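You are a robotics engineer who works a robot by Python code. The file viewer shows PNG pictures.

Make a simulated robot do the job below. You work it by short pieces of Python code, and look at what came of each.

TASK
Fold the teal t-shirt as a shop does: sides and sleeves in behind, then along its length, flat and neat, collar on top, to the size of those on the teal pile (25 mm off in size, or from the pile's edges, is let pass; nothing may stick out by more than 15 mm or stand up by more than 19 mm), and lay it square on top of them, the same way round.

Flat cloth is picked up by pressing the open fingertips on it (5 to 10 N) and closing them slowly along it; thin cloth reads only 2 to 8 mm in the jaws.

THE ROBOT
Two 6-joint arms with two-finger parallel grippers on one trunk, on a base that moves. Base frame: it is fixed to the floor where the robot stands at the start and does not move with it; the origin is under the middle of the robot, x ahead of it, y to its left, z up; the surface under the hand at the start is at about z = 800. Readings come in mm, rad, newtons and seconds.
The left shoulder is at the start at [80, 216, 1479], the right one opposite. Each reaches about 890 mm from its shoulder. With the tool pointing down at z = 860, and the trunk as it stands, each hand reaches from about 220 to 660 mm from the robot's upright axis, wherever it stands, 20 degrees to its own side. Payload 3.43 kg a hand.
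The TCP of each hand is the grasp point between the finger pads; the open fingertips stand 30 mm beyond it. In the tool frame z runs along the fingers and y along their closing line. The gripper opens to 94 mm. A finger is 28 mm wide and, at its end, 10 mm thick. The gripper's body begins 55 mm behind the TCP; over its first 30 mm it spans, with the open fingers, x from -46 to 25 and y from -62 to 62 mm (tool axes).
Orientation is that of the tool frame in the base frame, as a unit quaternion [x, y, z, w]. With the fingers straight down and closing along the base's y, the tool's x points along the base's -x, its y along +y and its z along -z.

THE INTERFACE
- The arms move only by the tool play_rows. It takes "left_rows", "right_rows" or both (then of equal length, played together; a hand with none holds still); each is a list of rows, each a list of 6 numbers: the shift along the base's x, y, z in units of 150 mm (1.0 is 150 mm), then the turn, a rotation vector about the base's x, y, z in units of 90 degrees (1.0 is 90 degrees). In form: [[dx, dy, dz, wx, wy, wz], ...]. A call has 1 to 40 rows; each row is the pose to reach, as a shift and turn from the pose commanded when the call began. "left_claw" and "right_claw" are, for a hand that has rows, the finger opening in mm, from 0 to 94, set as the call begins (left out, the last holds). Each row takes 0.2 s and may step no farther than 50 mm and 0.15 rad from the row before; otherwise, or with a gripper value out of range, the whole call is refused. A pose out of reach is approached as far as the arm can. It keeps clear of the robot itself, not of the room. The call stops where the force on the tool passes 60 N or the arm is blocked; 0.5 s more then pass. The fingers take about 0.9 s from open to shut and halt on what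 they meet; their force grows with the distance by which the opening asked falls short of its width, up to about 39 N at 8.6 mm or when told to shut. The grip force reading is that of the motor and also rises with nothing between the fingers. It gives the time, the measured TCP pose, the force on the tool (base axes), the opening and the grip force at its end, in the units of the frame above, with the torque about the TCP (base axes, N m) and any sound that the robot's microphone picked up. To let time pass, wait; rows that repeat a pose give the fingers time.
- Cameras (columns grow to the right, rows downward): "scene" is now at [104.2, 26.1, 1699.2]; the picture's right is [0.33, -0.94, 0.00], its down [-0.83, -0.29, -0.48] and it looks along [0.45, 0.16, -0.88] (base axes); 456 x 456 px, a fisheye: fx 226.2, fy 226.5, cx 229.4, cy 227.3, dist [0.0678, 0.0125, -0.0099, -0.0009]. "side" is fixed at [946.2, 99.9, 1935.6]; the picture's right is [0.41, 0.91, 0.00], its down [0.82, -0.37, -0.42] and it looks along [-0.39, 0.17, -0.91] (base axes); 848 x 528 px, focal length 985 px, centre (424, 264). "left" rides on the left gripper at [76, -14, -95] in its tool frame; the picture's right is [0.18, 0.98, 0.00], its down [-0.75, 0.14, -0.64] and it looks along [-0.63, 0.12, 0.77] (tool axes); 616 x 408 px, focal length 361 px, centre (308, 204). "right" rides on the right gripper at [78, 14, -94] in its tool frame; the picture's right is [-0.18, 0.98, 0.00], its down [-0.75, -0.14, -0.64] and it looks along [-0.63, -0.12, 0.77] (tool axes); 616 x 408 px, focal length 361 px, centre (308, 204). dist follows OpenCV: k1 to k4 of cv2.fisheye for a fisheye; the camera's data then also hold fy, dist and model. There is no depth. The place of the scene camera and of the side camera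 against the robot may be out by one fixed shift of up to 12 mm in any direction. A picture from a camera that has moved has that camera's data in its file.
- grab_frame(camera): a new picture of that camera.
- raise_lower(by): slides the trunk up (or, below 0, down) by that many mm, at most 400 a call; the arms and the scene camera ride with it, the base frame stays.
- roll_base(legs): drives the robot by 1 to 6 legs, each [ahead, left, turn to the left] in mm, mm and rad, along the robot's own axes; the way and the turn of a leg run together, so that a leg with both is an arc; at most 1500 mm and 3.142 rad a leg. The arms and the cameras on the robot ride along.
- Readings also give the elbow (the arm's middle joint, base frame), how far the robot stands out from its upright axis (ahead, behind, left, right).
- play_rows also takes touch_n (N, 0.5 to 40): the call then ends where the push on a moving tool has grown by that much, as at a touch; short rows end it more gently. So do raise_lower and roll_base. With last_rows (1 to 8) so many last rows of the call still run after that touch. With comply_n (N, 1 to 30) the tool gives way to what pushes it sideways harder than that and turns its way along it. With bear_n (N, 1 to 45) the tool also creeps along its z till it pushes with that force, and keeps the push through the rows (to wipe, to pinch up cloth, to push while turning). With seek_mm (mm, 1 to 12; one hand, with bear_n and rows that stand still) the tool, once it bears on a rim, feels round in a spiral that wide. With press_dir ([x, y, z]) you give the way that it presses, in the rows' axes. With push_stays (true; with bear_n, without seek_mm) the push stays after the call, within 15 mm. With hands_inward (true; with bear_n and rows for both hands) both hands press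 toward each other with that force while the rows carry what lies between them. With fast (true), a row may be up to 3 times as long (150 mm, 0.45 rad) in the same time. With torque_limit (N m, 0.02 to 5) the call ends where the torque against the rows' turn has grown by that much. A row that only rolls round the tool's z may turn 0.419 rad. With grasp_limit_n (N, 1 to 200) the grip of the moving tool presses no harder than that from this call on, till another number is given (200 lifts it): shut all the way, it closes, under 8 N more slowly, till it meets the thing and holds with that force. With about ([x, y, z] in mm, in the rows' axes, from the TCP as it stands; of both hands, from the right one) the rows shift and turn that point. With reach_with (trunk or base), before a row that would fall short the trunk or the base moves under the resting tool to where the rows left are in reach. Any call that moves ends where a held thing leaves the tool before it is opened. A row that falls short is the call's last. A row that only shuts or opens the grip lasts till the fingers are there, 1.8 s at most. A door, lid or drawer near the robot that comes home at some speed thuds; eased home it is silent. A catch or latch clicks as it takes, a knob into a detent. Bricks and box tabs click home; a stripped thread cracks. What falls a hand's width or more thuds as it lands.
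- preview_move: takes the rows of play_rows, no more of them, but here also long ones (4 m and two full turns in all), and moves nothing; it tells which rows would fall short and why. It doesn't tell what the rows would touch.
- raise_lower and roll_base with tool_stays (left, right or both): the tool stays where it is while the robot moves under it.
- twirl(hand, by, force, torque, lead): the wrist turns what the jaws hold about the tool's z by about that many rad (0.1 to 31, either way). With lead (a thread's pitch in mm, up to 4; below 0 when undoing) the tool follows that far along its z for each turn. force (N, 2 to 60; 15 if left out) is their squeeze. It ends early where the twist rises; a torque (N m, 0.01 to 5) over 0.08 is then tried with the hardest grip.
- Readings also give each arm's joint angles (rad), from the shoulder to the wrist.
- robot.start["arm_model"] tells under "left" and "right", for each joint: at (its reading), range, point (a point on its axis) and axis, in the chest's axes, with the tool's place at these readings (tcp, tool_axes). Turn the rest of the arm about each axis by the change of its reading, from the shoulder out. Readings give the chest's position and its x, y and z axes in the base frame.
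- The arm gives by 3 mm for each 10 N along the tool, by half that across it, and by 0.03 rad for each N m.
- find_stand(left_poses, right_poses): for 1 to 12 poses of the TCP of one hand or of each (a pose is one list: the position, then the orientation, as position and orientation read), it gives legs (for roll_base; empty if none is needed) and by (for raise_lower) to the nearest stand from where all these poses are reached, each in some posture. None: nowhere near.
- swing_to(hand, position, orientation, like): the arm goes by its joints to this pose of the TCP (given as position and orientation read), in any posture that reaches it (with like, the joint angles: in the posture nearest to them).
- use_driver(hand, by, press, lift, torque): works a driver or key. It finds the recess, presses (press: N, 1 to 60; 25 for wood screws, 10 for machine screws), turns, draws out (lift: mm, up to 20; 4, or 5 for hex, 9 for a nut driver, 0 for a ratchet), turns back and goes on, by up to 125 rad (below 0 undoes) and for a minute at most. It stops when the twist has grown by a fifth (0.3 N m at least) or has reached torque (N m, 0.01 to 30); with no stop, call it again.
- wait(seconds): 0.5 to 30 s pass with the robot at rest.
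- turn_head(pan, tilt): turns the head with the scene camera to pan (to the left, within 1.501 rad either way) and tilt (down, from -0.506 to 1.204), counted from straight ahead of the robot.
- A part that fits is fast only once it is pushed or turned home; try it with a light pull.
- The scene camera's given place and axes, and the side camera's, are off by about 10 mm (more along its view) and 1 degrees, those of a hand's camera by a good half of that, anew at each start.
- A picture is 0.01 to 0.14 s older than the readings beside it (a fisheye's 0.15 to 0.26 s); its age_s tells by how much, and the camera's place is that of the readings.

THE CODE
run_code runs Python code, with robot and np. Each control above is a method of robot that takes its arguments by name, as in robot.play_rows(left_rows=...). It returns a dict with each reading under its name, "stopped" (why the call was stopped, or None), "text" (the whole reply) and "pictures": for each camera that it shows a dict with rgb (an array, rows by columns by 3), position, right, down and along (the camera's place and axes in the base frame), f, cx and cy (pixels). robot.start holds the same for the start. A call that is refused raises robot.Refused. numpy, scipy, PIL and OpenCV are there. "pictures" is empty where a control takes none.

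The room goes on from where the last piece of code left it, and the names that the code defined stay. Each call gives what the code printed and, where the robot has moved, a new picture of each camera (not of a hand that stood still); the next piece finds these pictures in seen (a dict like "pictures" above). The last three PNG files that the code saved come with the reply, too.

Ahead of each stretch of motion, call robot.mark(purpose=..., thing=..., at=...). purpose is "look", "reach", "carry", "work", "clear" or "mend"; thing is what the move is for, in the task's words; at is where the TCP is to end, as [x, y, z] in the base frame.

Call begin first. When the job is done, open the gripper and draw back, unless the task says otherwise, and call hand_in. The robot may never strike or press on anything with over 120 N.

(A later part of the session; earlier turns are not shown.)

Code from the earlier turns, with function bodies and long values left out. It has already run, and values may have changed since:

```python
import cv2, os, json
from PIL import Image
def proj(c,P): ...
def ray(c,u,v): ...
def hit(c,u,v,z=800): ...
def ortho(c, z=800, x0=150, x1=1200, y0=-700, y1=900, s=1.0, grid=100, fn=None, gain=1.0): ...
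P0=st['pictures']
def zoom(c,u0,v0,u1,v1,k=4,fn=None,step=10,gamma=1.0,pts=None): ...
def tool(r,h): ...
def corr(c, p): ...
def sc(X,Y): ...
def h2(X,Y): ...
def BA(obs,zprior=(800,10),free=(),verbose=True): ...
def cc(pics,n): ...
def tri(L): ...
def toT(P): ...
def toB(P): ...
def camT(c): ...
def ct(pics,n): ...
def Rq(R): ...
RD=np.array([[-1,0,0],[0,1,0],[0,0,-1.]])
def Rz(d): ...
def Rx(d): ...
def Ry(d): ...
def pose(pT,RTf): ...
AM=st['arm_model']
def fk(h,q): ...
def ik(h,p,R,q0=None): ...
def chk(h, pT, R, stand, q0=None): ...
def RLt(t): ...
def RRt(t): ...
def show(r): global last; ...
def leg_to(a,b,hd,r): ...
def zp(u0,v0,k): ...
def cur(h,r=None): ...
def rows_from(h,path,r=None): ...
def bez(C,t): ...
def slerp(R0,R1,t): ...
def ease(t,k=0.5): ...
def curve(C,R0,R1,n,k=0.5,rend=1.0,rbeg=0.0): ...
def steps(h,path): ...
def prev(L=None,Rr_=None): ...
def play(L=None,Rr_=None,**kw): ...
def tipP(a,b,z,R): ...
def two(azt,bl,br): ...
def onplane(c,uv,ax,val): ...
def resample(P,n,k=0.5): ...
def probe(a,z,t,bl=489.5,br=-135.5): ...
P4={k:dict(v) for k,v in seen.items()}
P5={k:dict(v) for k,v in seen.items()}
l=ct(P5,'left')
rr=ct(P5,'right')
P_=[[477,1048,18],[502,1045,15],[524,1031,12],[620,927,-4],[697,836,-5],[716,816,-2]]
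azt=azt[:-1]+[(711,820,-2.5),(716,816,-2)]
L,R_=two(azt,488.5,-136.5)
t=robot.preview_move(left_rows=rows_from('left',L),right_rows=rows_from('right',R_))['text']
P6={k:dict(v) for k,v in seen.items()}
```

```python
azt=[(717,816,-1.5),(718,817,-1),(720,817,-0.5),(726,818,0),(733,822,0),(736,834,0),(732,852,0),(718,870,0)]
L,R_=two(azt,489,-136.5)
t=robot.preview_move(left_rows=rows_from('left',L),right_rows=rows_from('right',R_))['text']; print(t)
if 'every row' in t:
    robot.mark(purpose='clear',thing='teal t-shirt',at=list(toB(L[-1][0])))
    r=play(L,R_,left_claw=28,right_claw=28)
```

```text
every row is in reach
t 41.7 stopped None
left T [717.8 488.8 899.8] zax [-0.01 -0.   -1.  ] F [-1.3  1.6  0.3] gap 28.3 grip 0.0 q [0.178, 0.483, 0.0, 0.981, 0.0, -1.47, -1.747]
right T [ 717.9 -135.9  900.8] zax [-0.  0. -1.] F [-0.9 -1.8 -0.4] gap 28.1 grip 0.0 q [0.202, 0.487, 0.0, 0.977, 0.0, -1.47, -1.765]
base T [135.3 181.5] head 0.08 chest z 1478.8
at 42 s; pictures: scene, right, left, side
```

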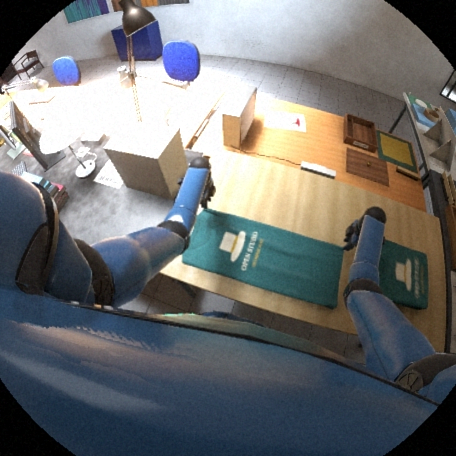

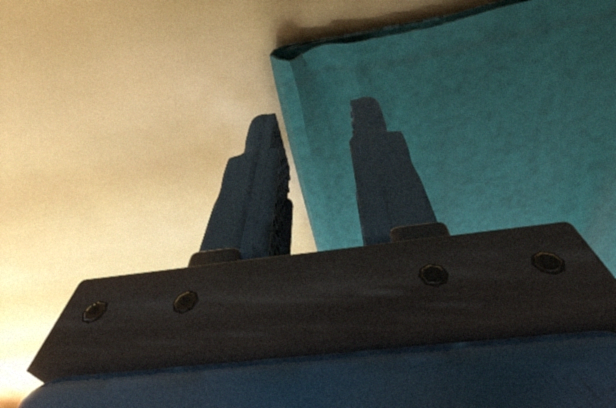

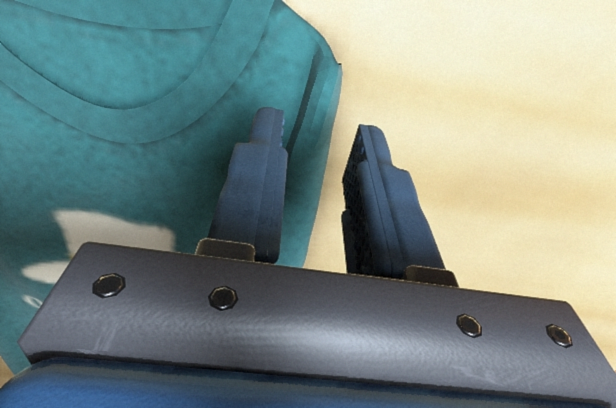

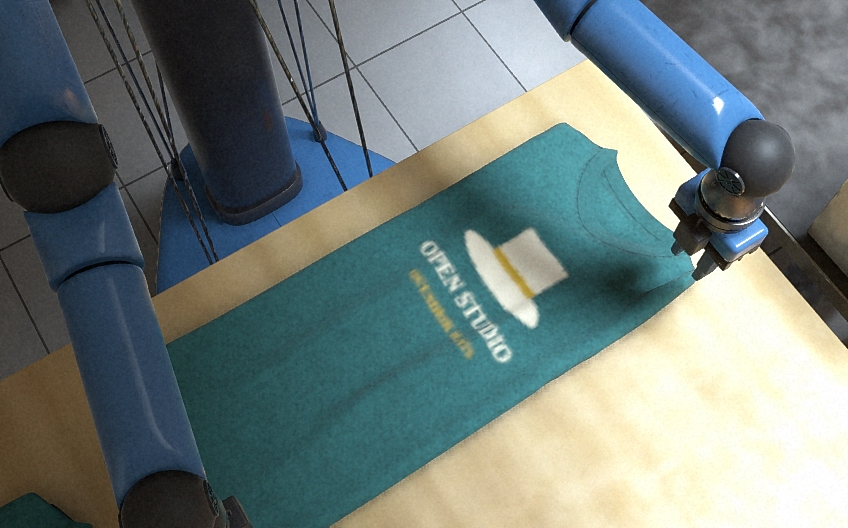

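```python
P7={k:dict(v) for k,v in seen.items()}
ortho(ct(P7,'side'),z=812,x0=350,x1=850,y0=-250,y1=650,s=1.7,grid=50,fn='z1.png');
ortho(ct(P7,'scene'),z=812,x0=350,x1=850,y0=-250,y1=650,s=1.7,grid=50,fn='z2.png',gain=1.3);
a=ortho(ct(P0,'scene'),z=855,x0=480,x1=900,y0=-680,y1=-180,s=1.6,grid=50,gain=1.8);b=ortho(ct(P4,'scene'),z=855,x0=480,x1=900,y0=-680,y1=-180,s=1.6,grid=50,gain=1.8)
Image.fromarray(np.hstack([a,b])).save('z3.png')
```

```text
at 42 s; pictures: z1.png, z2.png, z3.png
```

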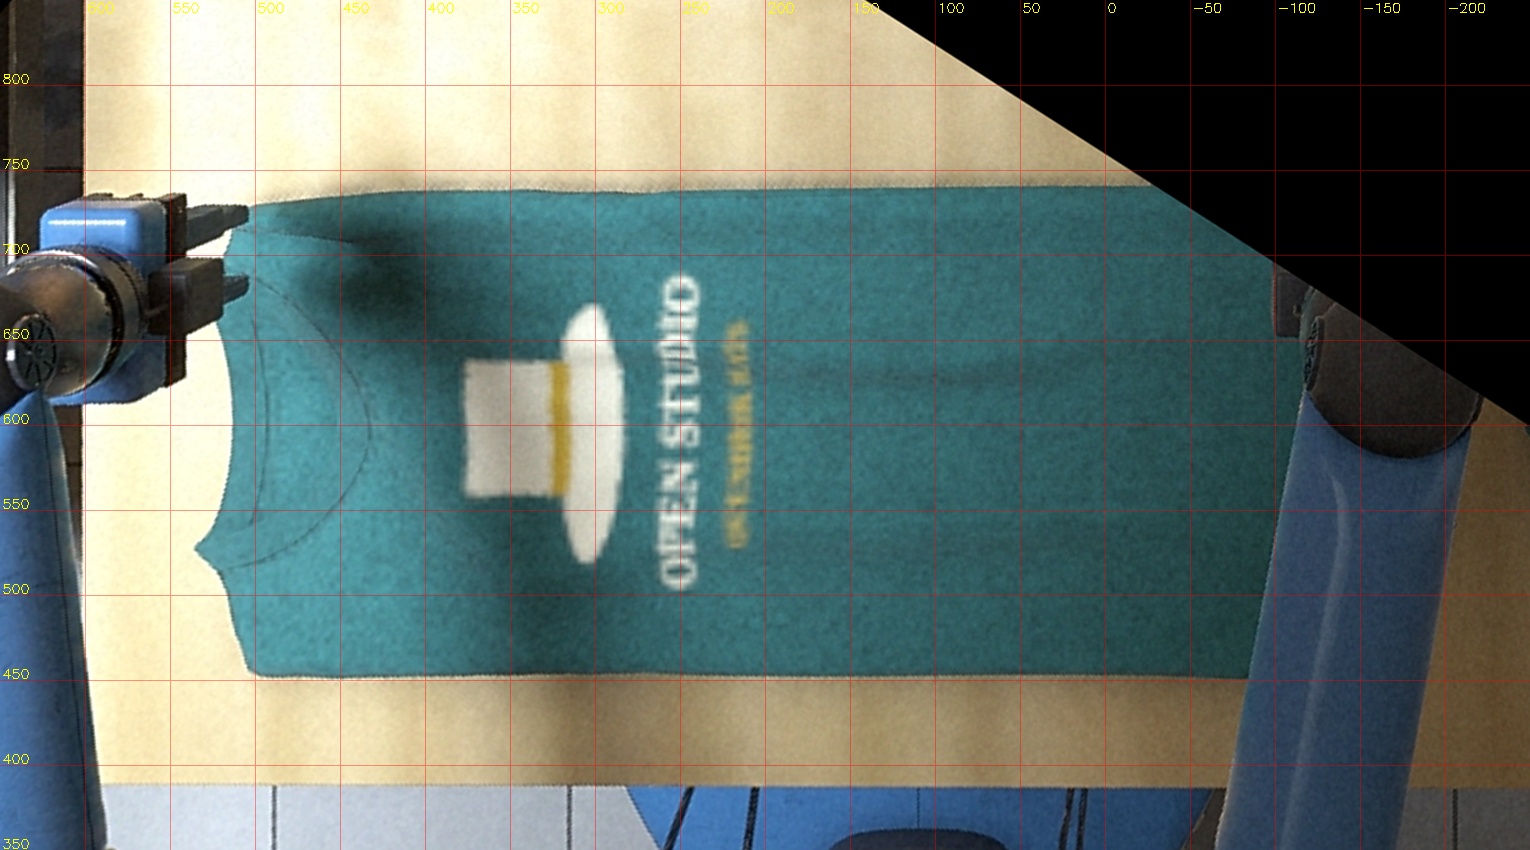

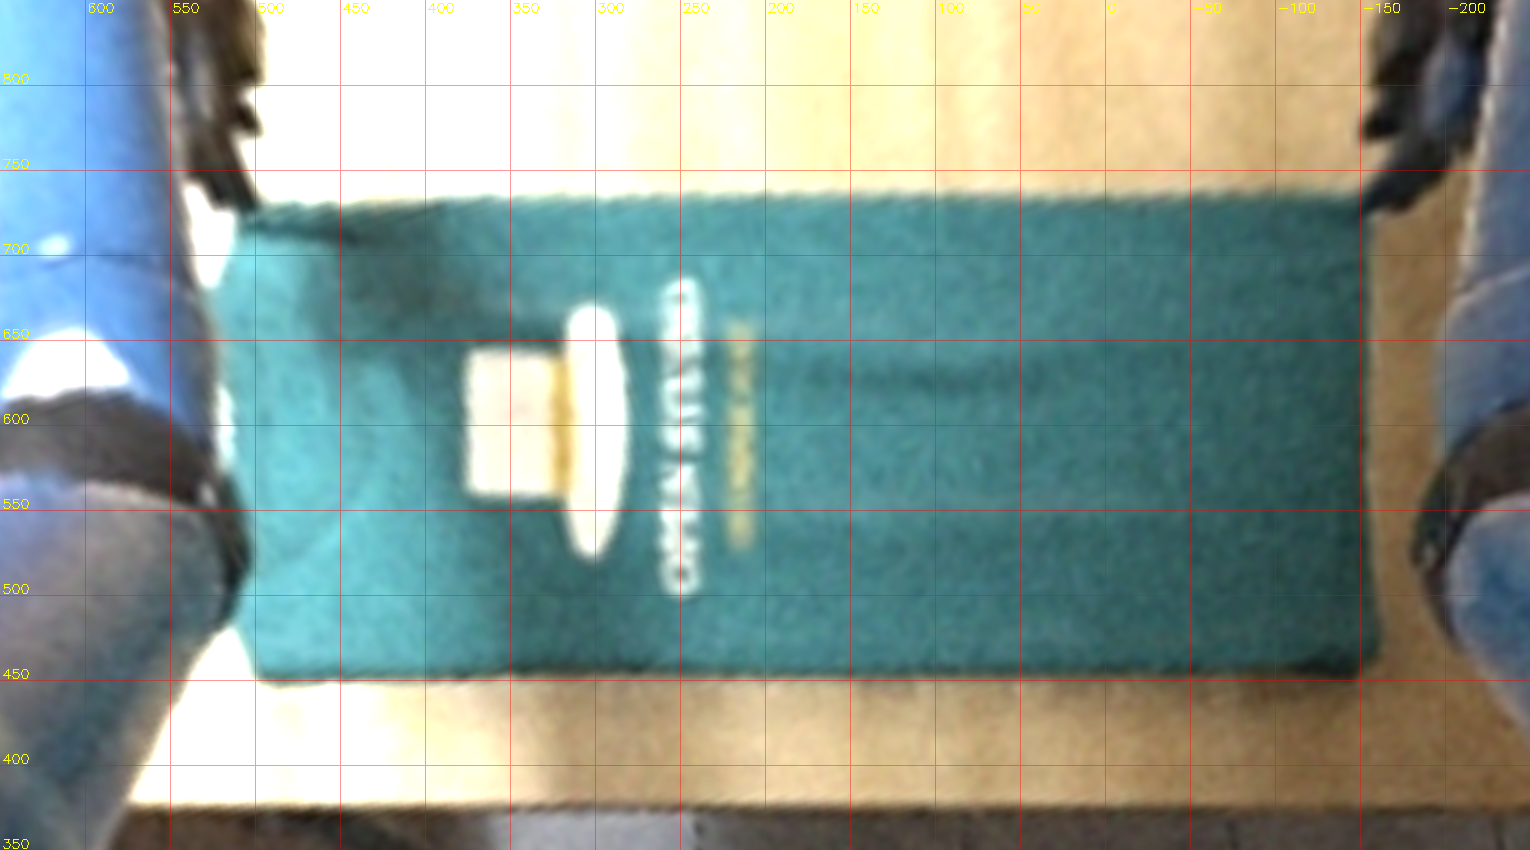

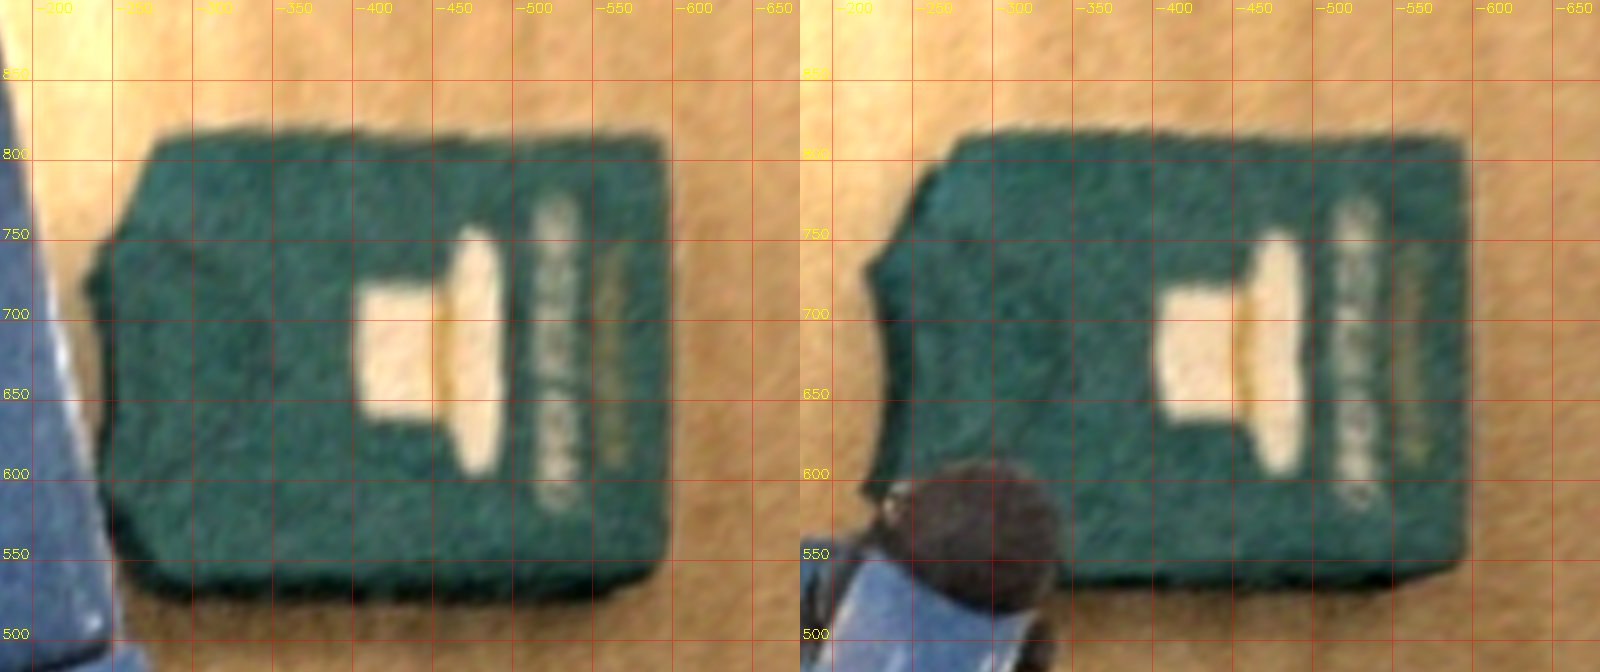

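```python
zoom(P7['right'],250,0,616,140,4,'z1.png',gamma=0.5)
zoom(P7['left'],0,0,400,330,3,'z2.png',gamma=0.6)
zoom(P7['side'],380,190,620,400,5,'z3.png',gamma=0.8)
```

```text
at 42 s; pictures: z1.png, z2.png, z3.png
```

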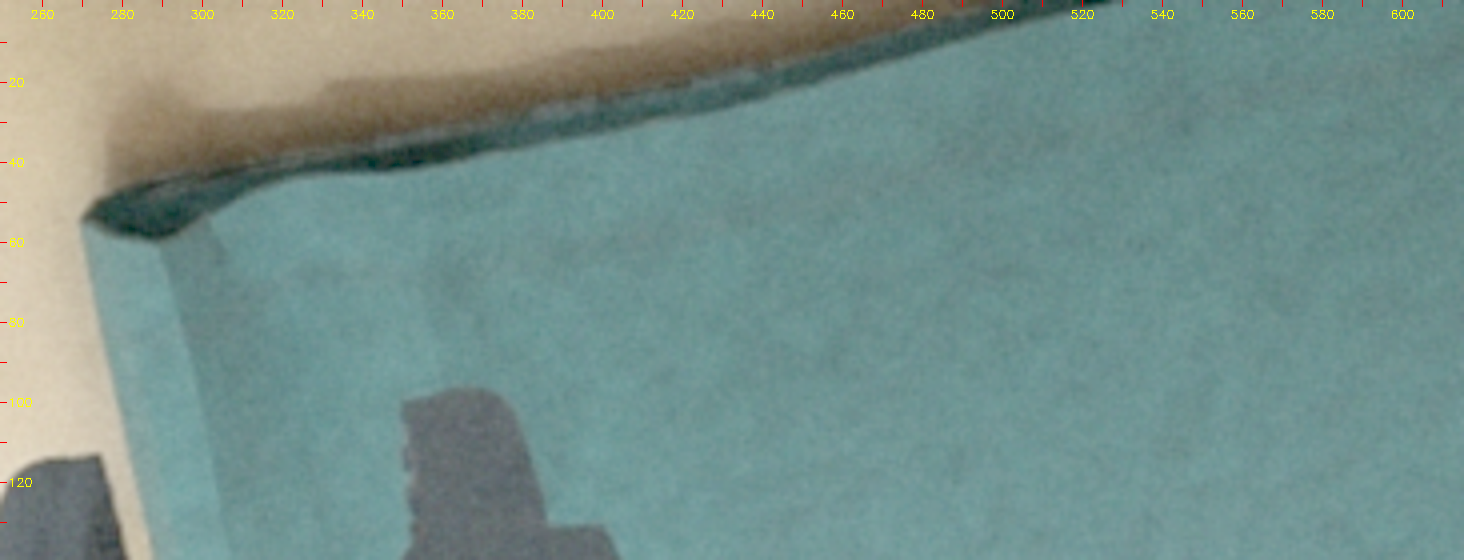

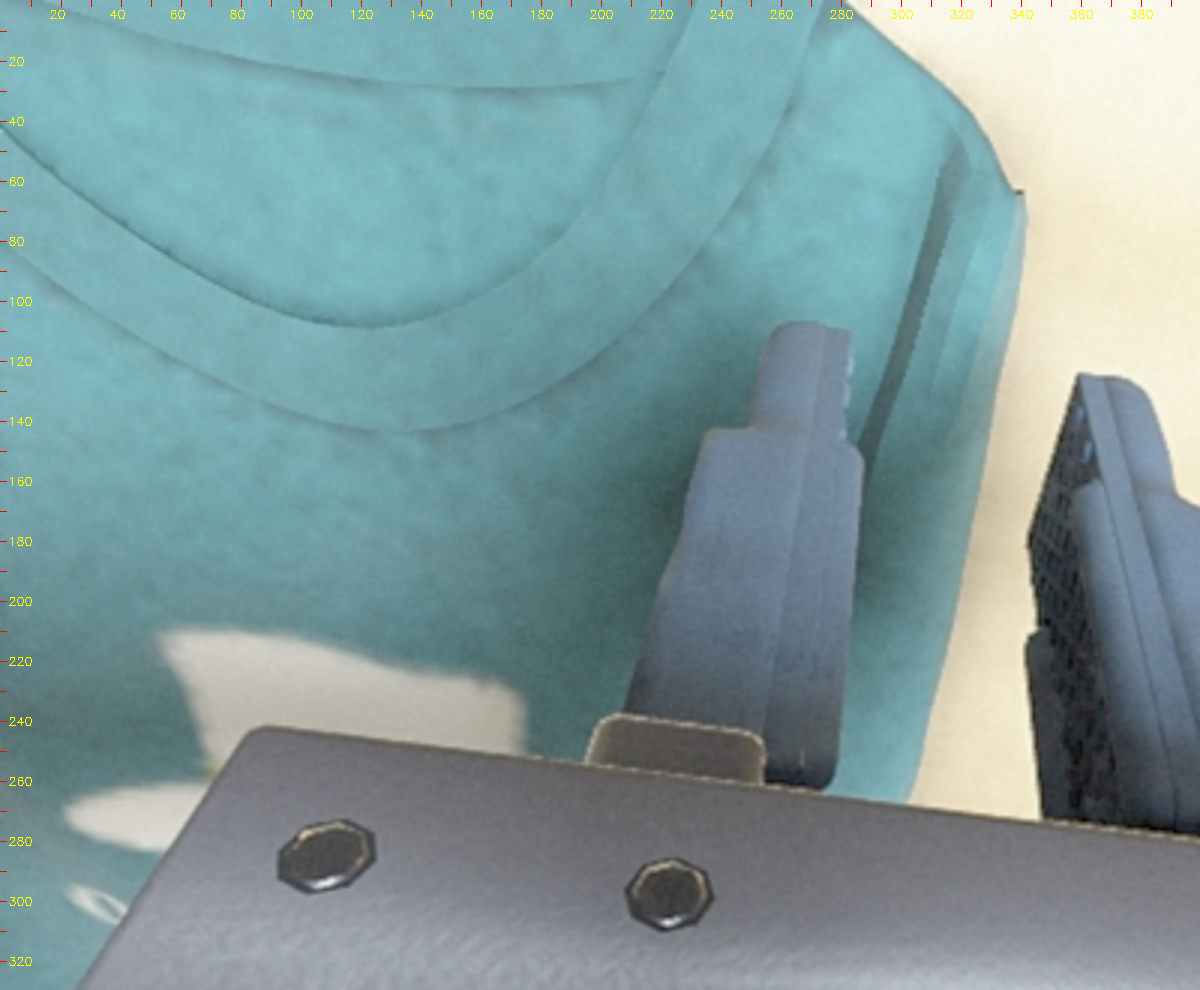

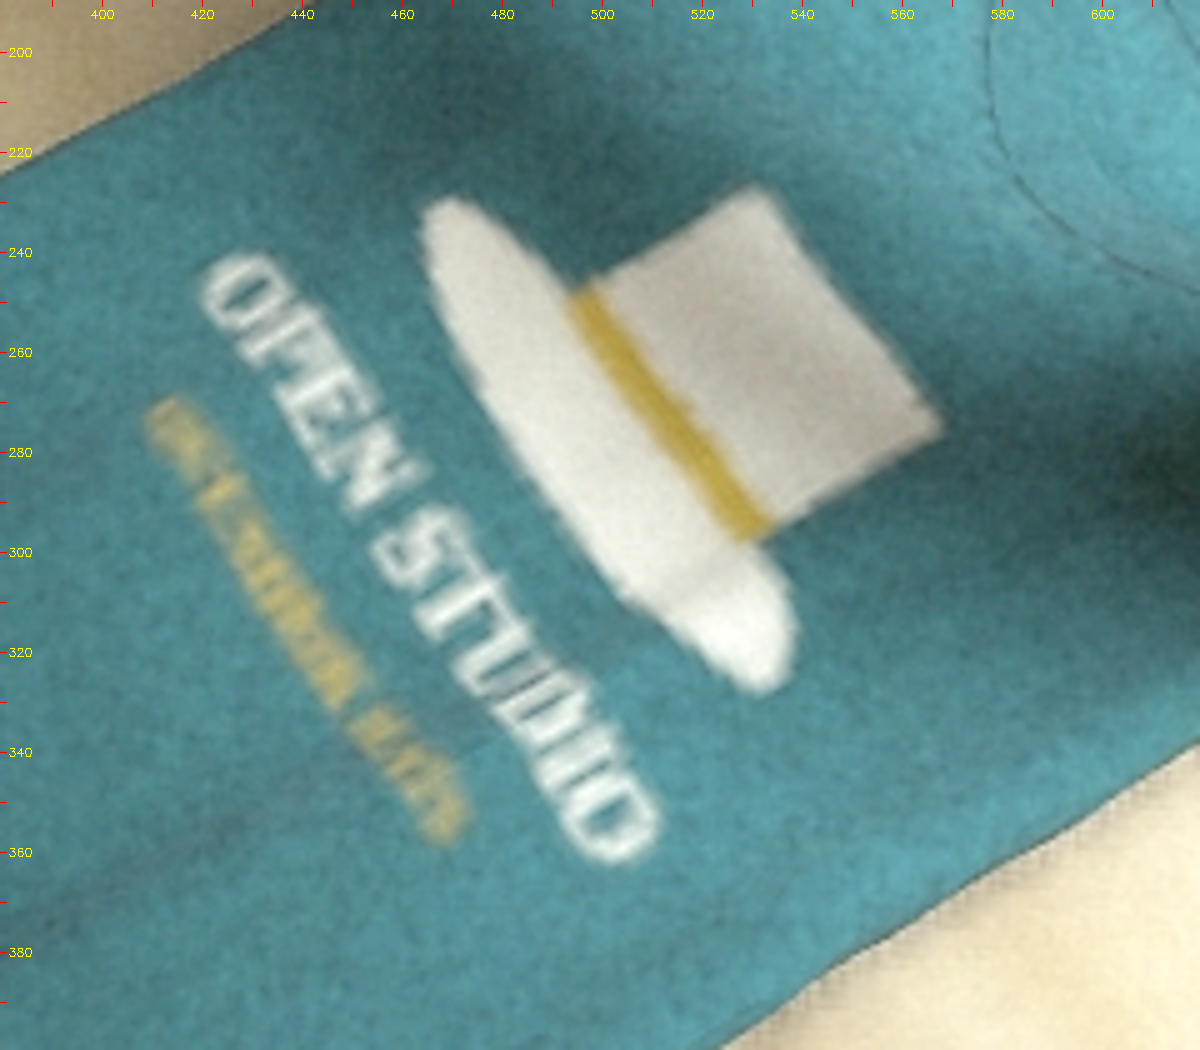

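```python
sd=ct(P7,'side'); l=ct(P7,'left'); s=ct(P7,'scene')
fd=zp(380,190,5); fl=zp(0,0,3)
print('hatN',tri([(sd,fd(757,183)),(l,fl(157,632))]))
print('hatF',tri([(sd,fd(946,428)),(l,fl(527,690))]))
print('brimN',tri([(sd,fd(441,200)),(l,fl(65,815))]))
print('textN',tri([(sd,fd(222,262)),(l,fl(66,892))]))
# dense stereo side/scene on the print: photo-consistency over height
def patch(c,a,b,z,h=14):
    A,B=np.meshgrid(np.arange(a-h,a+h+1,2.),np.arange(b-h,b+h+1,2.),indexing='ij')
    uv=proj(c,np.stack([A,B,0*A+z],-1)).astype(np.float32)
    return cv2.remap(c['g'],uv[...,0],uv[...,1],cv2.INTER_CUBIC)
def prep(c,sig):
    c=dict(c); g=c['rgb'][...,0].astype(np.float32); c['g']=cv2.GaussianBlur(g,(0,0),sig) if sig else g; return c
def ncc(p,q): p=p-p.mean(); q=q-q.mean(); return (p*q).sum()/np.sqrt((p*p).sum()*(q*q).sum()+1e-6)
def hgt(c1,c2,a,b,zs):
    v=[ncc(patch(c1,a,b,z),patch(c2,a,b,z)) for z in zs]; i=int(np.argmax(v)); return int(zs[i]),round(float(v[i]),2)
zs=np.arange(785,860,1.)
for nm,PP,pts in [('flat',P4,[(515,302),(672,302),(635,372),(552,372),(498,250),(577,250),(690,250),(520,216),(663,216)]),('now',P7,[(523,302),(672,302),(642,372),(560,372),(505,250),(578,250),(630,250),(650,250),(690,250),(530,216),(662,216)])]:
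    c1=prep(ct(PP,'side'),2.0); c2=prep(ct(PP,'scene'),0)
    print(nm,[(p,hgt(c1,c2,*p,zs)) for p in pts])
```

```text
hatN (array([559.593, 375.593, 813.919]), [array([0.2, 0.8]), array([-2. , -0.1])])
hatF (array([641.054, 375.191, 816.296]), [array([0.6, 1. ]), array([-2.1,  0.1])])
brimN (array([521.023, 305.258, 815.776]), [array([0.1, 0.7]), array([-1.4,  0. ])])
textN (array([500.893, 252.514, 805.486]), [array([0. , 0.1]), array([-0.1,  0. ])])
flat [((515, 302), (815, 0.98)), ((672, 302), (804, 0.99)), ((635, 372), (811, 0.99)), ((552, 372), (807, 1.0)), ((498, 250), (810, 0.92)), ((577, 250), (811, 0.91)), ((690, 250), (804, 0.97)), ((520, 216), (819, 0.97)), ((663, 216), (806, 0.96))]
now [((523, 302), (817, 0.98)), ((672, 302), (815, 0.95)), ((642, 372), (820, 1.0)), ((560, 372), (814, 0.99)), ((505, 250), (809, 0.92)), ((578, 250), (810, 0.91)), ((630, 250), (810, 0.78)), ((650, 250), (821, 0.93)), ((690, 250), (809, 0.96)), ((530, 216), (818, 0.92)), ((662, 216), (814, 0.87))]
at 42 s; pictures: none, as the robot has not moved
```

```python
a=zoom(P0['side'],0,0,280,340,3,gamma=0.6,step=20); b=zoom(P4['side'],70,0,400,340,3,gamma=0.6,step=20)
Image.fromarray(np.hstack([a,b])).save('z1.png')
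a=zoom(P5['left'],0,100,200,408,3,gamma=0.6,step=20); b=zoom(P5['right'],416,0,616,308,3,gamma=0.6,step=20)
Image.fromarray(np.hstack([a,b])).save('z2.png')
ortho(ct(P0,'scene'),z=800,x0=-300,x1=1200,y0=-1600,y1=0,s=0.7,grid=100,fn='z3.png',gain=1.5);
```

```text
at 42 s; pictures: z1.png, z2.png, z3.png
```

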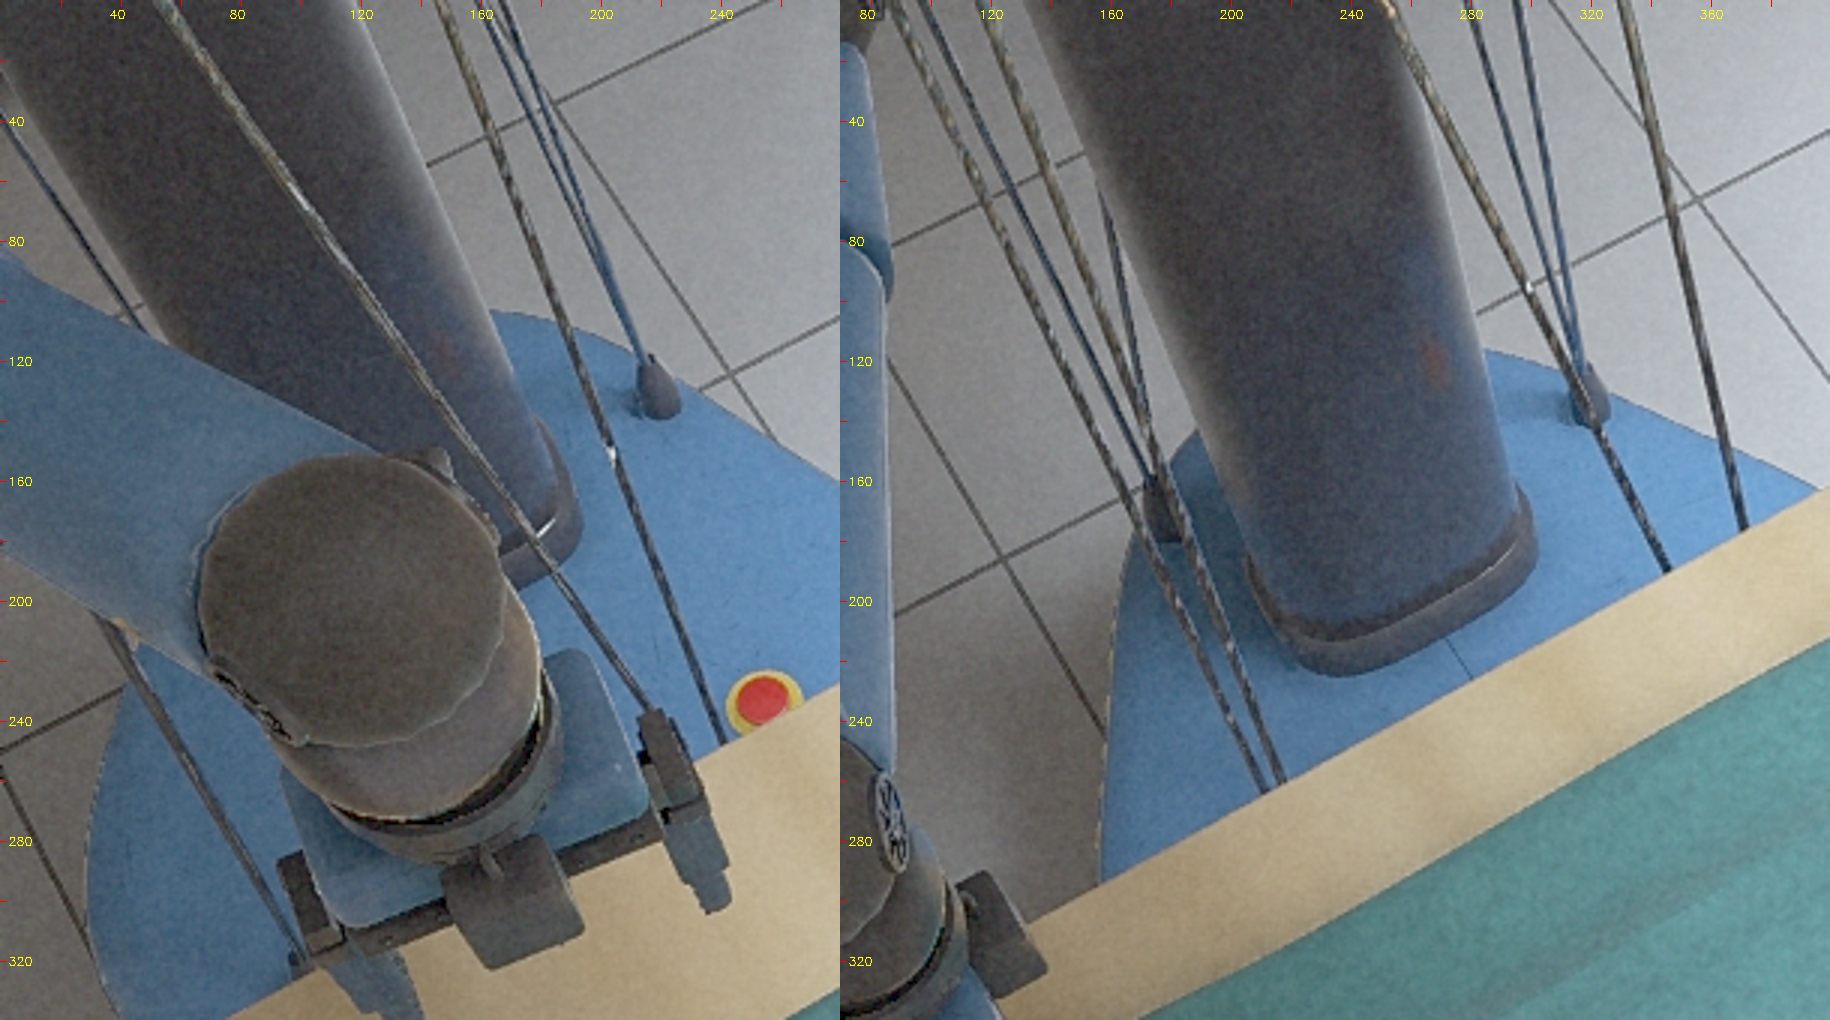

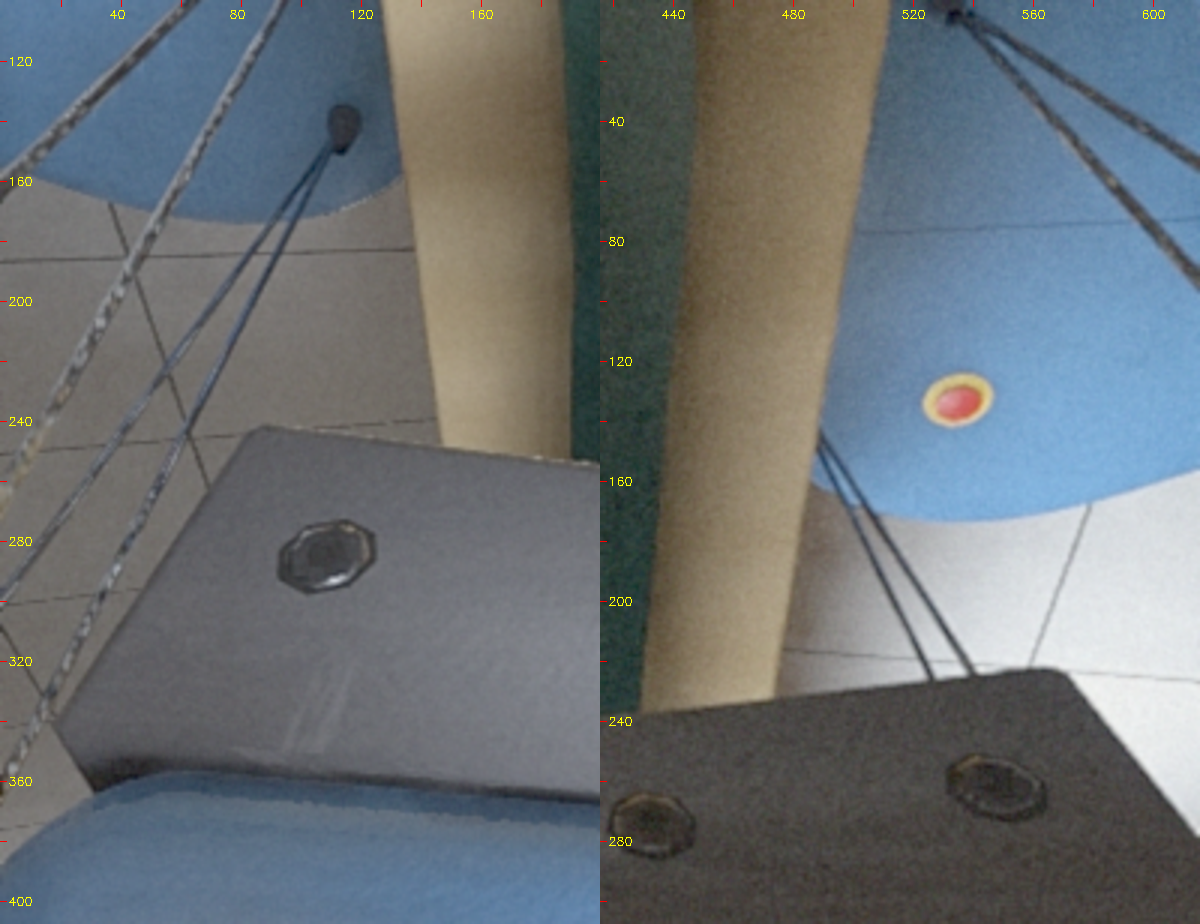

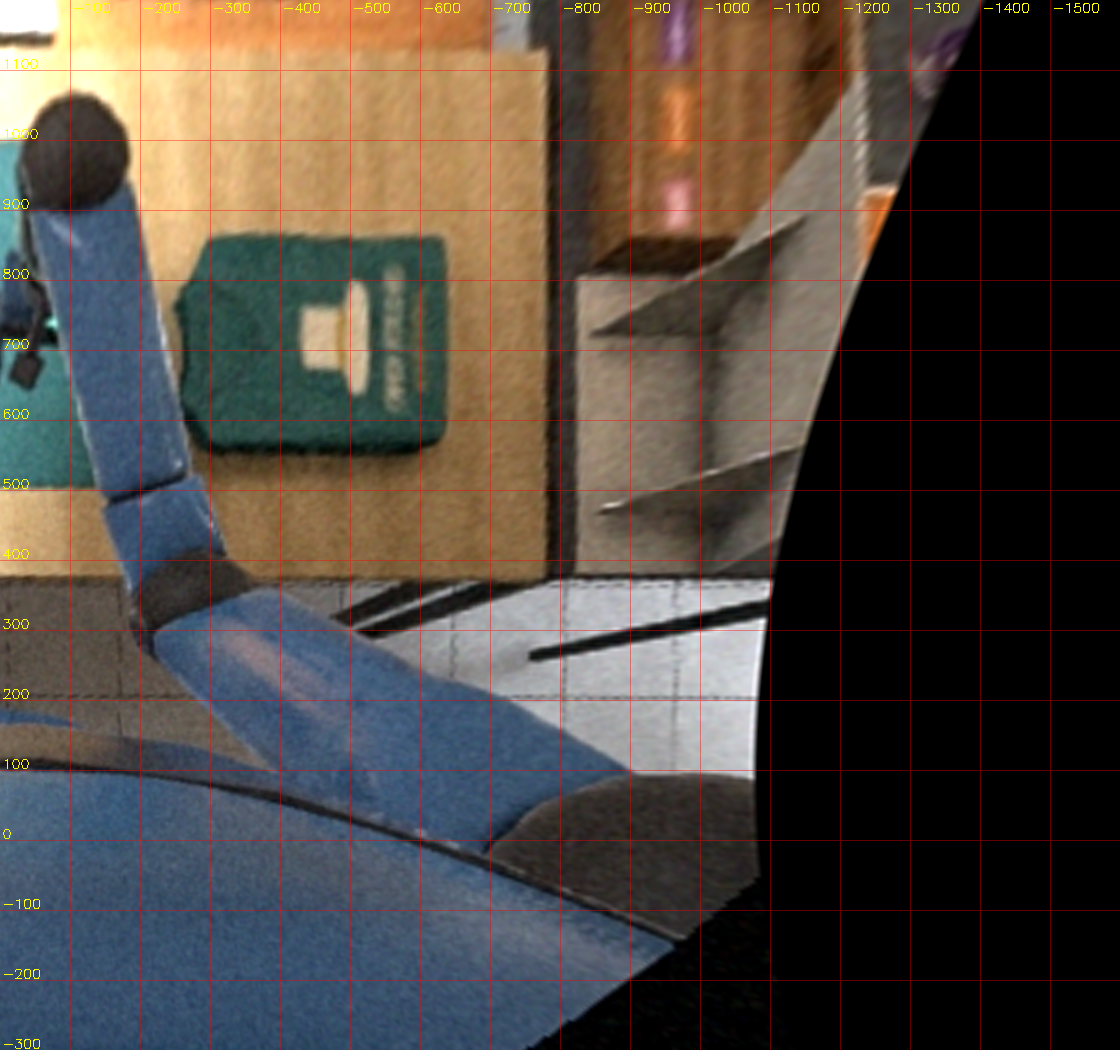

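```python
l=ct(P5,'left'); rr=ct(P5,'right'); sd=ct(P4,'side'); B=np.array([135.3,181.5,0])
print('anchor',tri([(l,(115,143)),(rr,(533,5))])[0]-B)
def plane(c,u1,u2):
    n=np.cross(ray(c,*u1),ray(c,*u2)); return n,n@c['position']
def line_at(p1,p2,z):
    return np.linalg.solve(np.array([p1[0],p2[0],[0,0,1]]),[p1[1],p2[1],z])
for a,b in [(plane(l,(0,165),(65,100)),plane(sd,(255,0),(346,190))),(plane(l,(0,267),(95,100)),plane(sd,(332,0),(371,177))),(plane(l,(0,165),(65,100)),plane(sd,(332,0),(371,177))),(plane(l,(0,267),(95,100)),plane(sd,(255,0),(346,190)))]:
    print([(line_at(a,b,z)-B).round() for z in (300,750,800,1100)])
s0=ct(P0,'scene')
for uv in [(1070/3,900/3),(1090/3,915/3),(1228/3,951/3)]: print('leg foot',hit(s0,*uv,0).round())
```

```text
anchor [ 150.066 -157.752  296.376]
[array([218., 105., 300.]), array([ 70.,  60., 750.]), array([ 54.,  55., 800.]), array([ -45.,   26., 1100.])]
[array([222., 105., 300.]), array([163.,  99., 750.]), array([157.,  99., 800.]), array([ 117.,   95., 1100.])]
[array([219., 106., 300.]), array([123., 115., 750.]), array([112., 115., 800.]), array([  48.,  121., 1100.])]
[array([221., 104., 300.]), array([133.,  51., 750.]), array([123.,  45., 800.]), array([  65.,   10., 1100.])]
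leg foot [ 513. -923.    0.]
leg foot [ 478. -985.    0.]
leg foot [  409. -1454.     0.]
at 42 s; pictures: none, as the robot has not moved
```

```python
L1=np.linalg.norm(np.array(AM['left']['point'][3])-np.array(AM['left']['point'][1])); L2=np.linalg.norm(np.array(AM['left']['point'][5])-np.array(AM['left']['point'][3]))
e0=np.array(AM['left']['point'][3]); w0=np.array(AM['left']['point'][5]); ax0=-np.array(AM['left']['axis'][4])
OFF=np.arcsin(ax0[2])-np.arcsin((w0-e0)[2]/L2); print(L1,L2,OFF)
def Rt(tx,ty,base):
    # tx>0: fingers point to +b (trailing); ty>0: fingers point away (+a)
    return Rx(tx)@Ry(-ty)@base
def arm(h,tip,zax,stand):
    # vectorised over zax (N,3). returns margins and points
    H=Rz(stand[3]); S=np.array(stand[:3],float)+H@np.array([79.7,215.6 if h=='left' else -215.6,0])
    W=tip-235*zax; d=W-S; D=np.hypot(d[:,0],d[:,1]); u=np.c_[d[:,0]/D,d[:,1]/D,0*D]; r=np.hypot(D,d[:,2])
    rc=np.clip(r,100,L1+L2-.1); sl=np.arctan2(d[:,2],D)
    a1=sl-np.arccos((rc**2+L1**2-L2**2)/(2*rc*L1)); a2=sl+np.arccos(np.clip((rc**2+L2**2-L1**2)/(2*rc*L2),-1,1))
    ez=np.array([0,0,1.]); E=S+L1*(np.cos(a1)[:,None]*u+np.sin(a1)[:,None]*ez)
    fa=np.cos(a2+OFF)[:,None]*u+np.sin(a2+OFF)[:,None]*ez
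    q6=np.arccos(np.clip((fa*zax).sum(1),-1,1))
    El=(E-np.array(stand[:3]))@H
    ul=u@H; q1=np.arctan2(ul[:,1],ul[:,0])
    m=np.minimum.reduce([(675-r),(r-265),(1.97-q6)*200,np.hypot(El[:,0],El[:,1])-185,(1.8-np.abs(q1))*200])
    return m,E,W,S
def segd(A,B,C,D,n=9):
    t=np.linspace(0,1,n)[None,:,None]
    P=A[:,None]*(1-t)+B[:,None]*t; Q=C[:,None]*(1-t)+D[:,None]*t
    return np.linalg.norm(P[:,None,:,None]-Q[None,:,None,:],axis=-1).min((2,3))
TX=np.arange(-20,61,10); TY=np.arange(-20,41,10)
G=np.array([(tx,ty) for tx in TX for ty in TY]); ZG=np.array([Rt(tx,ty,RD)[:,2] for tx,ty in G])
def best(far,tf,tn,stand,cost,mm=5):
    near='right' if far=='left' else 'left'
    mf,Ef,Wf,Sf=arm(far,np.array(tf,float),ZG,stand); mn,En,Wn,Sn=arm(near,np.array(tn,float),ZG,stand)
    i=np.where((mf>mm)&(cost<1e3))[0]; j=np.where((mn>mm)&(cost<1e3))[0]
    if len(i)==0 or len(j)==0: return 1e3,None
    Hf=np.array(tf)-100*ZG[i]; Hn=np.array(tn)-100*ZG[j]
    d=np.minimum.reduce([segd(Ef[i],Wf[i],En[j],Wn[j])-112,segd(Ef[i],Wf[i],Wn[j],Hn)-118,segd(Wf[i],Hf,Wn[j],Hn)-130,segd(Wf[i],Hf,En[j],Wn[j])-118])
    C=cost[i][:,None]+cost[j][None,:]+np.where(d>0,0,1e3)
    k=np.unravel_index(C.argmin(),C.shape)
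    return C[k],(tuple(G[i[k[0]]]),tuple(G[j[k[1]]]),round(d[k]))
c_air=(G[:,1]/10.)**2+0.1*np.abs(G[:,0]-20)/10+np.where(G[:,0]<0,0.5,0)
c_end=3*(G[:,1]/10.)**2+0.5*np.abs(G[:,0]-30)/10+np.where(G[:,0]<0,1,0)
c_pin=np.where((G[:,0]==0)&(G[:,1]==0),0,1e3)
res=[]
for far in ['left','right']:
  for hd in (range(-70,11,10) if far=='left' else range(-10,71,10)):
    for b in range(-450,151,50):
      for a in (120,170):
        for zc in (1505,1440):
            st_=(a,b,zc,hd); tot=0; inf=[]
            for (bb,z,c) in [(-590,882,c_end),(-240,1175,c_air),(-350,1078,c_air),(-465,978,c_air)]:
                v,k=best(far,(776,bb,z),(581,bb,z),st_,c); tot+=v; inf.append(k)
                if tot>=1e3: break
            if tot<1e3: res.append((round(tot,1),far,st_,inf))
res.sort(key=lambda x:x[0])
np.set_printoptions(legacy='1.25')
for x in res[:14]: print(x)
print([x for x in res if x[1]=='left'][:4]); print(len(res))
```

```text
364.25545980808573 319.81116303218687 0.1160643860200436
(6.5, 'left', (120, -450, 1505, -30), [((-10, 0), (30, 0), 77), ((60, 10), (20, 0), 5), ((-20, 10), (30, 0), 13), ((20, 0), (30, 0), 1)])
(7.4, 'left', (120, -450, 1440, -40), [((20, 0), (30, 0), 35), ((60, 10), (20, 0), 34), ((60, 20), (0, 0), 4), ((-20, 0), (20, 0), 33)])
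(7.6, 'left', (170, -450, 1505, -40), [((20, 0), (30, 0), 47), ((60, 10), (20, -10), 17), ((10, 20), (60, 0), 0), ((0, 0), (20, 0), 6)])
(7.6, 'left', (120, -400, 1505, -40), [((-10, 0), (10, 0), 55), ((60, 10), (10, 0), 15), ((-20, 10), (30, 0), 16), ((20, 0), (30, 0), 6)])
(7.8, 'left', (170, -450, 1505, -30), [((10, 0), (30, 0), 68), ((60, 10), (-10, 0), 52), ((0, 20), (50, 0), 10), ((20, 0), (30, 0), 1)])
(8.1, 'left', (120, -450, 1505, -40), [((10, 0), (10, 0), 6), ((60, 10), (20, 0), 18), ((0, 20), (50, 0), 2), ((0, 0), (20, 0), 4)])
(9.5, 'left', (120, -450, 1505, -20), [((-20, 10), (30, 0), 66), ((50, 10), (0, 0), 11), ((0, 10), (40, 0), 7), ((20, 0), (30, 0), 12)])
(10.6, 'left', (120, -450, 1440, -30), [((10, 0), (30, 0), 64), ((50, 20), (10, 0), 15), ((-20, 20), (30, 0), 3), ((0, 0), (20, 0), 4)])
(11.1, 'left', (120, -350, 1505, -40), [((-20, 0), (10, 0), 72), ((60, 20), (0, 0), 16), ((-20, 10), (20, 0), 20), ((10, 0), (20, 0), 12)])
(11.2, 'left', (120, -400, 1440, -40), [((10, 0), (30, 0), 67), ((60, 20), (20, 0), 15), ((-20, 20), (30, 0), 7), ((-10, 0), (20, 0), 33)])
(12.0, 'left', (120, -400, 1505, -30), [((-10, 10), (30, 0), 60), ((50, 20), (0, 0), 5), ((0, 10), (40, 0), 10), ((10, 0), (20, 0), 6)])
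(12.1, 'left', (120, -350, 1440, -40), [((0, 0), (30, 0), 72), ((60, 20), (20, 10), 1), ((-20, 20), (30, 0), 24), ((0, 0), (20, 0), 26)])
(12.1, 'left', (120, -400, 1440, -30), [((0, 0), (30, 0), 72), ((60, 20), (20, 10), 5), ((-20, 20), (30, 0), 19), ((0, 0), (20, 0), 20)])
(12.7, 'right', (120, -450, 1505, 20), [((30, 0), (-10, 10), 26), ((50, 0), (50, 20), 13), ((20, 0), (-10, 10), 64), ((30, 0), (0, 0), 17)])
[(6.5, 'left', (120, -450, 1505, -30), [((-10, 0), (30, 0), 77), ((60, 10), (20, 0), 5), ((-20, 10), (30, 0), 13), ((20, 0), (30, 0), 1)]), (7.4, 'left', (120, -450, 1440, -40), [((20, 0), (30, 0), 35), ((60, 10), (20, 0), 34), ((60, 20), (0, 0), 4), ((-20, 0), (20, 0), 33)]), (7.6, 'left', (170, -450, 1505, -40), [((20, 0), (30, 0), 47), ((60, 10), (20, -10), 17), ((10, 20), (60, 0), 0), ((0, 0), (20, 0), 6)]), (7.6, 'left', (120, -400, 1505, -40), [((-10, 0), (10, 0), 55), ((60, 10), (10, 0), 15), ((-20, 10), (30, 0), 16), ((20, 0), (30, 0), 6)])]
158
at 42 s; pictures: none, as the robot has not moved
```

```python
from scipy.optimize import differential_evolution, minimize
def zaxes(tx,ty):
    tx=np.radians(tx); ty=np.radians(ty)
    return np.stack([np.sin(ty),np.cos(ty)*np.sin(tx),-np.cos(ty)*np.cos(tx)],-1)
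print(zaxes(np.array(20.),np.array(10.)),Rt(20,10,RD)[:,2])
def segd1(A,B,C,D,n=9):
    t=np.linspace(0,1,n)[None,:,None]
    P=A[:,None]*(1-t)+B[:,None]*t; Q=C[:,None]*(1-t)+D[:,None]*t
    return np.linalg.norm(P[:,:,None]-Q[:,None,:],axis=-1).min((1,2))
def margins(far,tf,tn,zf,zn,stand):
    near='right' if far=='left' else 'left'
    mf,Ef,Wf,Sf=arm(far,tf,zf,stand); mn,En,Wn,Sn=arm(near,tn,zn,stand)
    Hf=tf-100*zf; Hn=tn-100*zn
    d=np.minimum.reduce([segd1(Ef,Wf,En,Wn)-105,segd1(Ef,Wf,Wn,Hn)-112,segd1(Wf,Hf,Wn,Hn)-135,segd1(Wf,Hf,En,Wn)-112])
    return mf,mn,d
S_=np.linspace(0,1,9)
bb=np.r_[-240+(-580+240)*S_,-603]; zz=np.r_[1180+(882-1180)*S_,890]; SS=np.r_[S_,1]
TF=np.c_[0*bb+772,bb,zz]; TN=np.c_[0*bb+583,bb,zz]
def sched(k,s): return (1-s)**2*k[0]+2*s*(1-s)*k[1]+s*s*k[2]
def obj(x,far,ret=False):
    stand=x[:4]; K=x[4:].reshape(4,3); T=[sched(k,SS) for k in K]
    mf,mn,d=margins(far,TF,TN,zaxes(T[0],T[1]),zaxes(T[2],T[3]),stand)
    pen=sum((np.clip(8-m,0,None)**2).sum() for m in (mf,mn,d))*0.02
    leg=np.hypot(400-stand[0],-745-stand[1]); pen+=max(0,390-leg)**2*0.02
    c=((T[1]/10)**2).mean()+((T[3]/10)**2).mean()+2*(T[1][-1]/10)**2+2*(T[3][-1]/10)**2
    c+=0.15*(((T[0][-1]-22)/10)**2+((T[2][-1]-22)/10)**2)+0.03*sum((np.diff(K[i])**2).sum()/100 for i in (0,2))+0.02*(((T[0]-T[2])/10)**2).mean()
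    if ret: return np.round(T),mf.round(),mn.round(),d.round(),pen
    return c+pen
rng=np.random.default_rng(0); OUT={}
for far in ['left','right']:
    bnds=[(40,170),(-700,200),(1350,1505),(-80,10) if far=='left' else (-10,80)]+[(-45,60)]*3+[(-30,40)]*3+[(-45,60)]*3+[(-30,40)]*3
    R_=[]
    for i in range(14):
        x0=np.array([rng.uniform(*b) for b in bnds]); x0[4:]*=0.4
        s=minimize(lambda y:obj(y*10,far),x0/10,bounds=np.array(bnds)/10,method='L-BFGS-B',options=dict(maxiter=120))
        R_.append((s.fun,s.x*10))
    R_.sort(key=lambda t:t[0]); OUT[far]=R_
    for f_,x in R_[:3]: print(far,round(f_,2),x[:4].round(),x[4:].round())
    print(*obj(R_[0][1],far,True),sep='\n')
```

```text
[ 0.174  0.337 -0.925] [ 0.174  0.337 -0.925]
left 2.51 [ 144. -367. 1505.  -43.] [-45. -25.   3.  26.  -6.   1.  13.  13.  20.  -2.   1.  -0.]
left 2.52 [ 147. -379. 1505.  -40.] [-45. -25.   3.  26.  -6.   1.  14.  13.  20.  -1.   0.  -0.]
left 2.52 [ 147. -377. 1505.  -40.] [-45. -23.   3.  26.  -6.   1.  14.  14.  20.  -1.   1.  -0.]
[[-45. -40. -35. -29. -23. -17. -10.  -4.   3.   3.]
 [ 26.  19.  12.   7.   4.   1.  -0.  -0.   1.   1.]
 [ 13.  13.  13.  14.  15.  16.  17.  18.  20.  20.]
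 [ -2.  -1.  -1.  -0.  -0.   0.   0.   0.  -0.  -0.]]
[10.  7. 10. 18. 29. 44. 62. 66. 15.  8.]
[ 8.  8. 11. 17. 26. 38. 53. 36.  8. 10.]
[ 8.  9. 16. 28. 41. 52. 60. 58. 54. 54.]
0.027697203230920217
right 1.91 [  40. -598. 1418.   23.] [59. 51. 31.  1. -2.  0. 55. 35.  4.  8. 14.  2.]
right 2.72 [ 129. -444. 1505.   11.] [  0.  10.  25.   0.   0.  -0. -45. -29.  -7.  22.  -9.   1.]
right 2.72 [ 130. -442. 1505.   11.] [ -1.   8.  25.   0.  -0.  -0. -45. -28.  -7.  22.  -9.   1.]
[[59. 57. 54. 51. 48. 44. 40. 35. 31. 31.]
 [ 1.  1.  0. -0. -0. -1. -0. -0.  0.  0.]
 [55. 50. 44. 39. 32. 26. 19. 11.  4.  4.]
 [ 8.  9. 10. 10.  9.  8.  7.  4.  2.  2.]]
[ 8. 17. 23. 27. 27. 26. 22. 16.  8. 14.]
[18. 11.  7.  7. 12. 22. 39. 39. 12.  7.]
[ 8. 10. 12. 11. 10.  8.  8. 10. 17.  8.]
0.05339980092646187
at 42 s; pictures: none, as the robot has not moved
```

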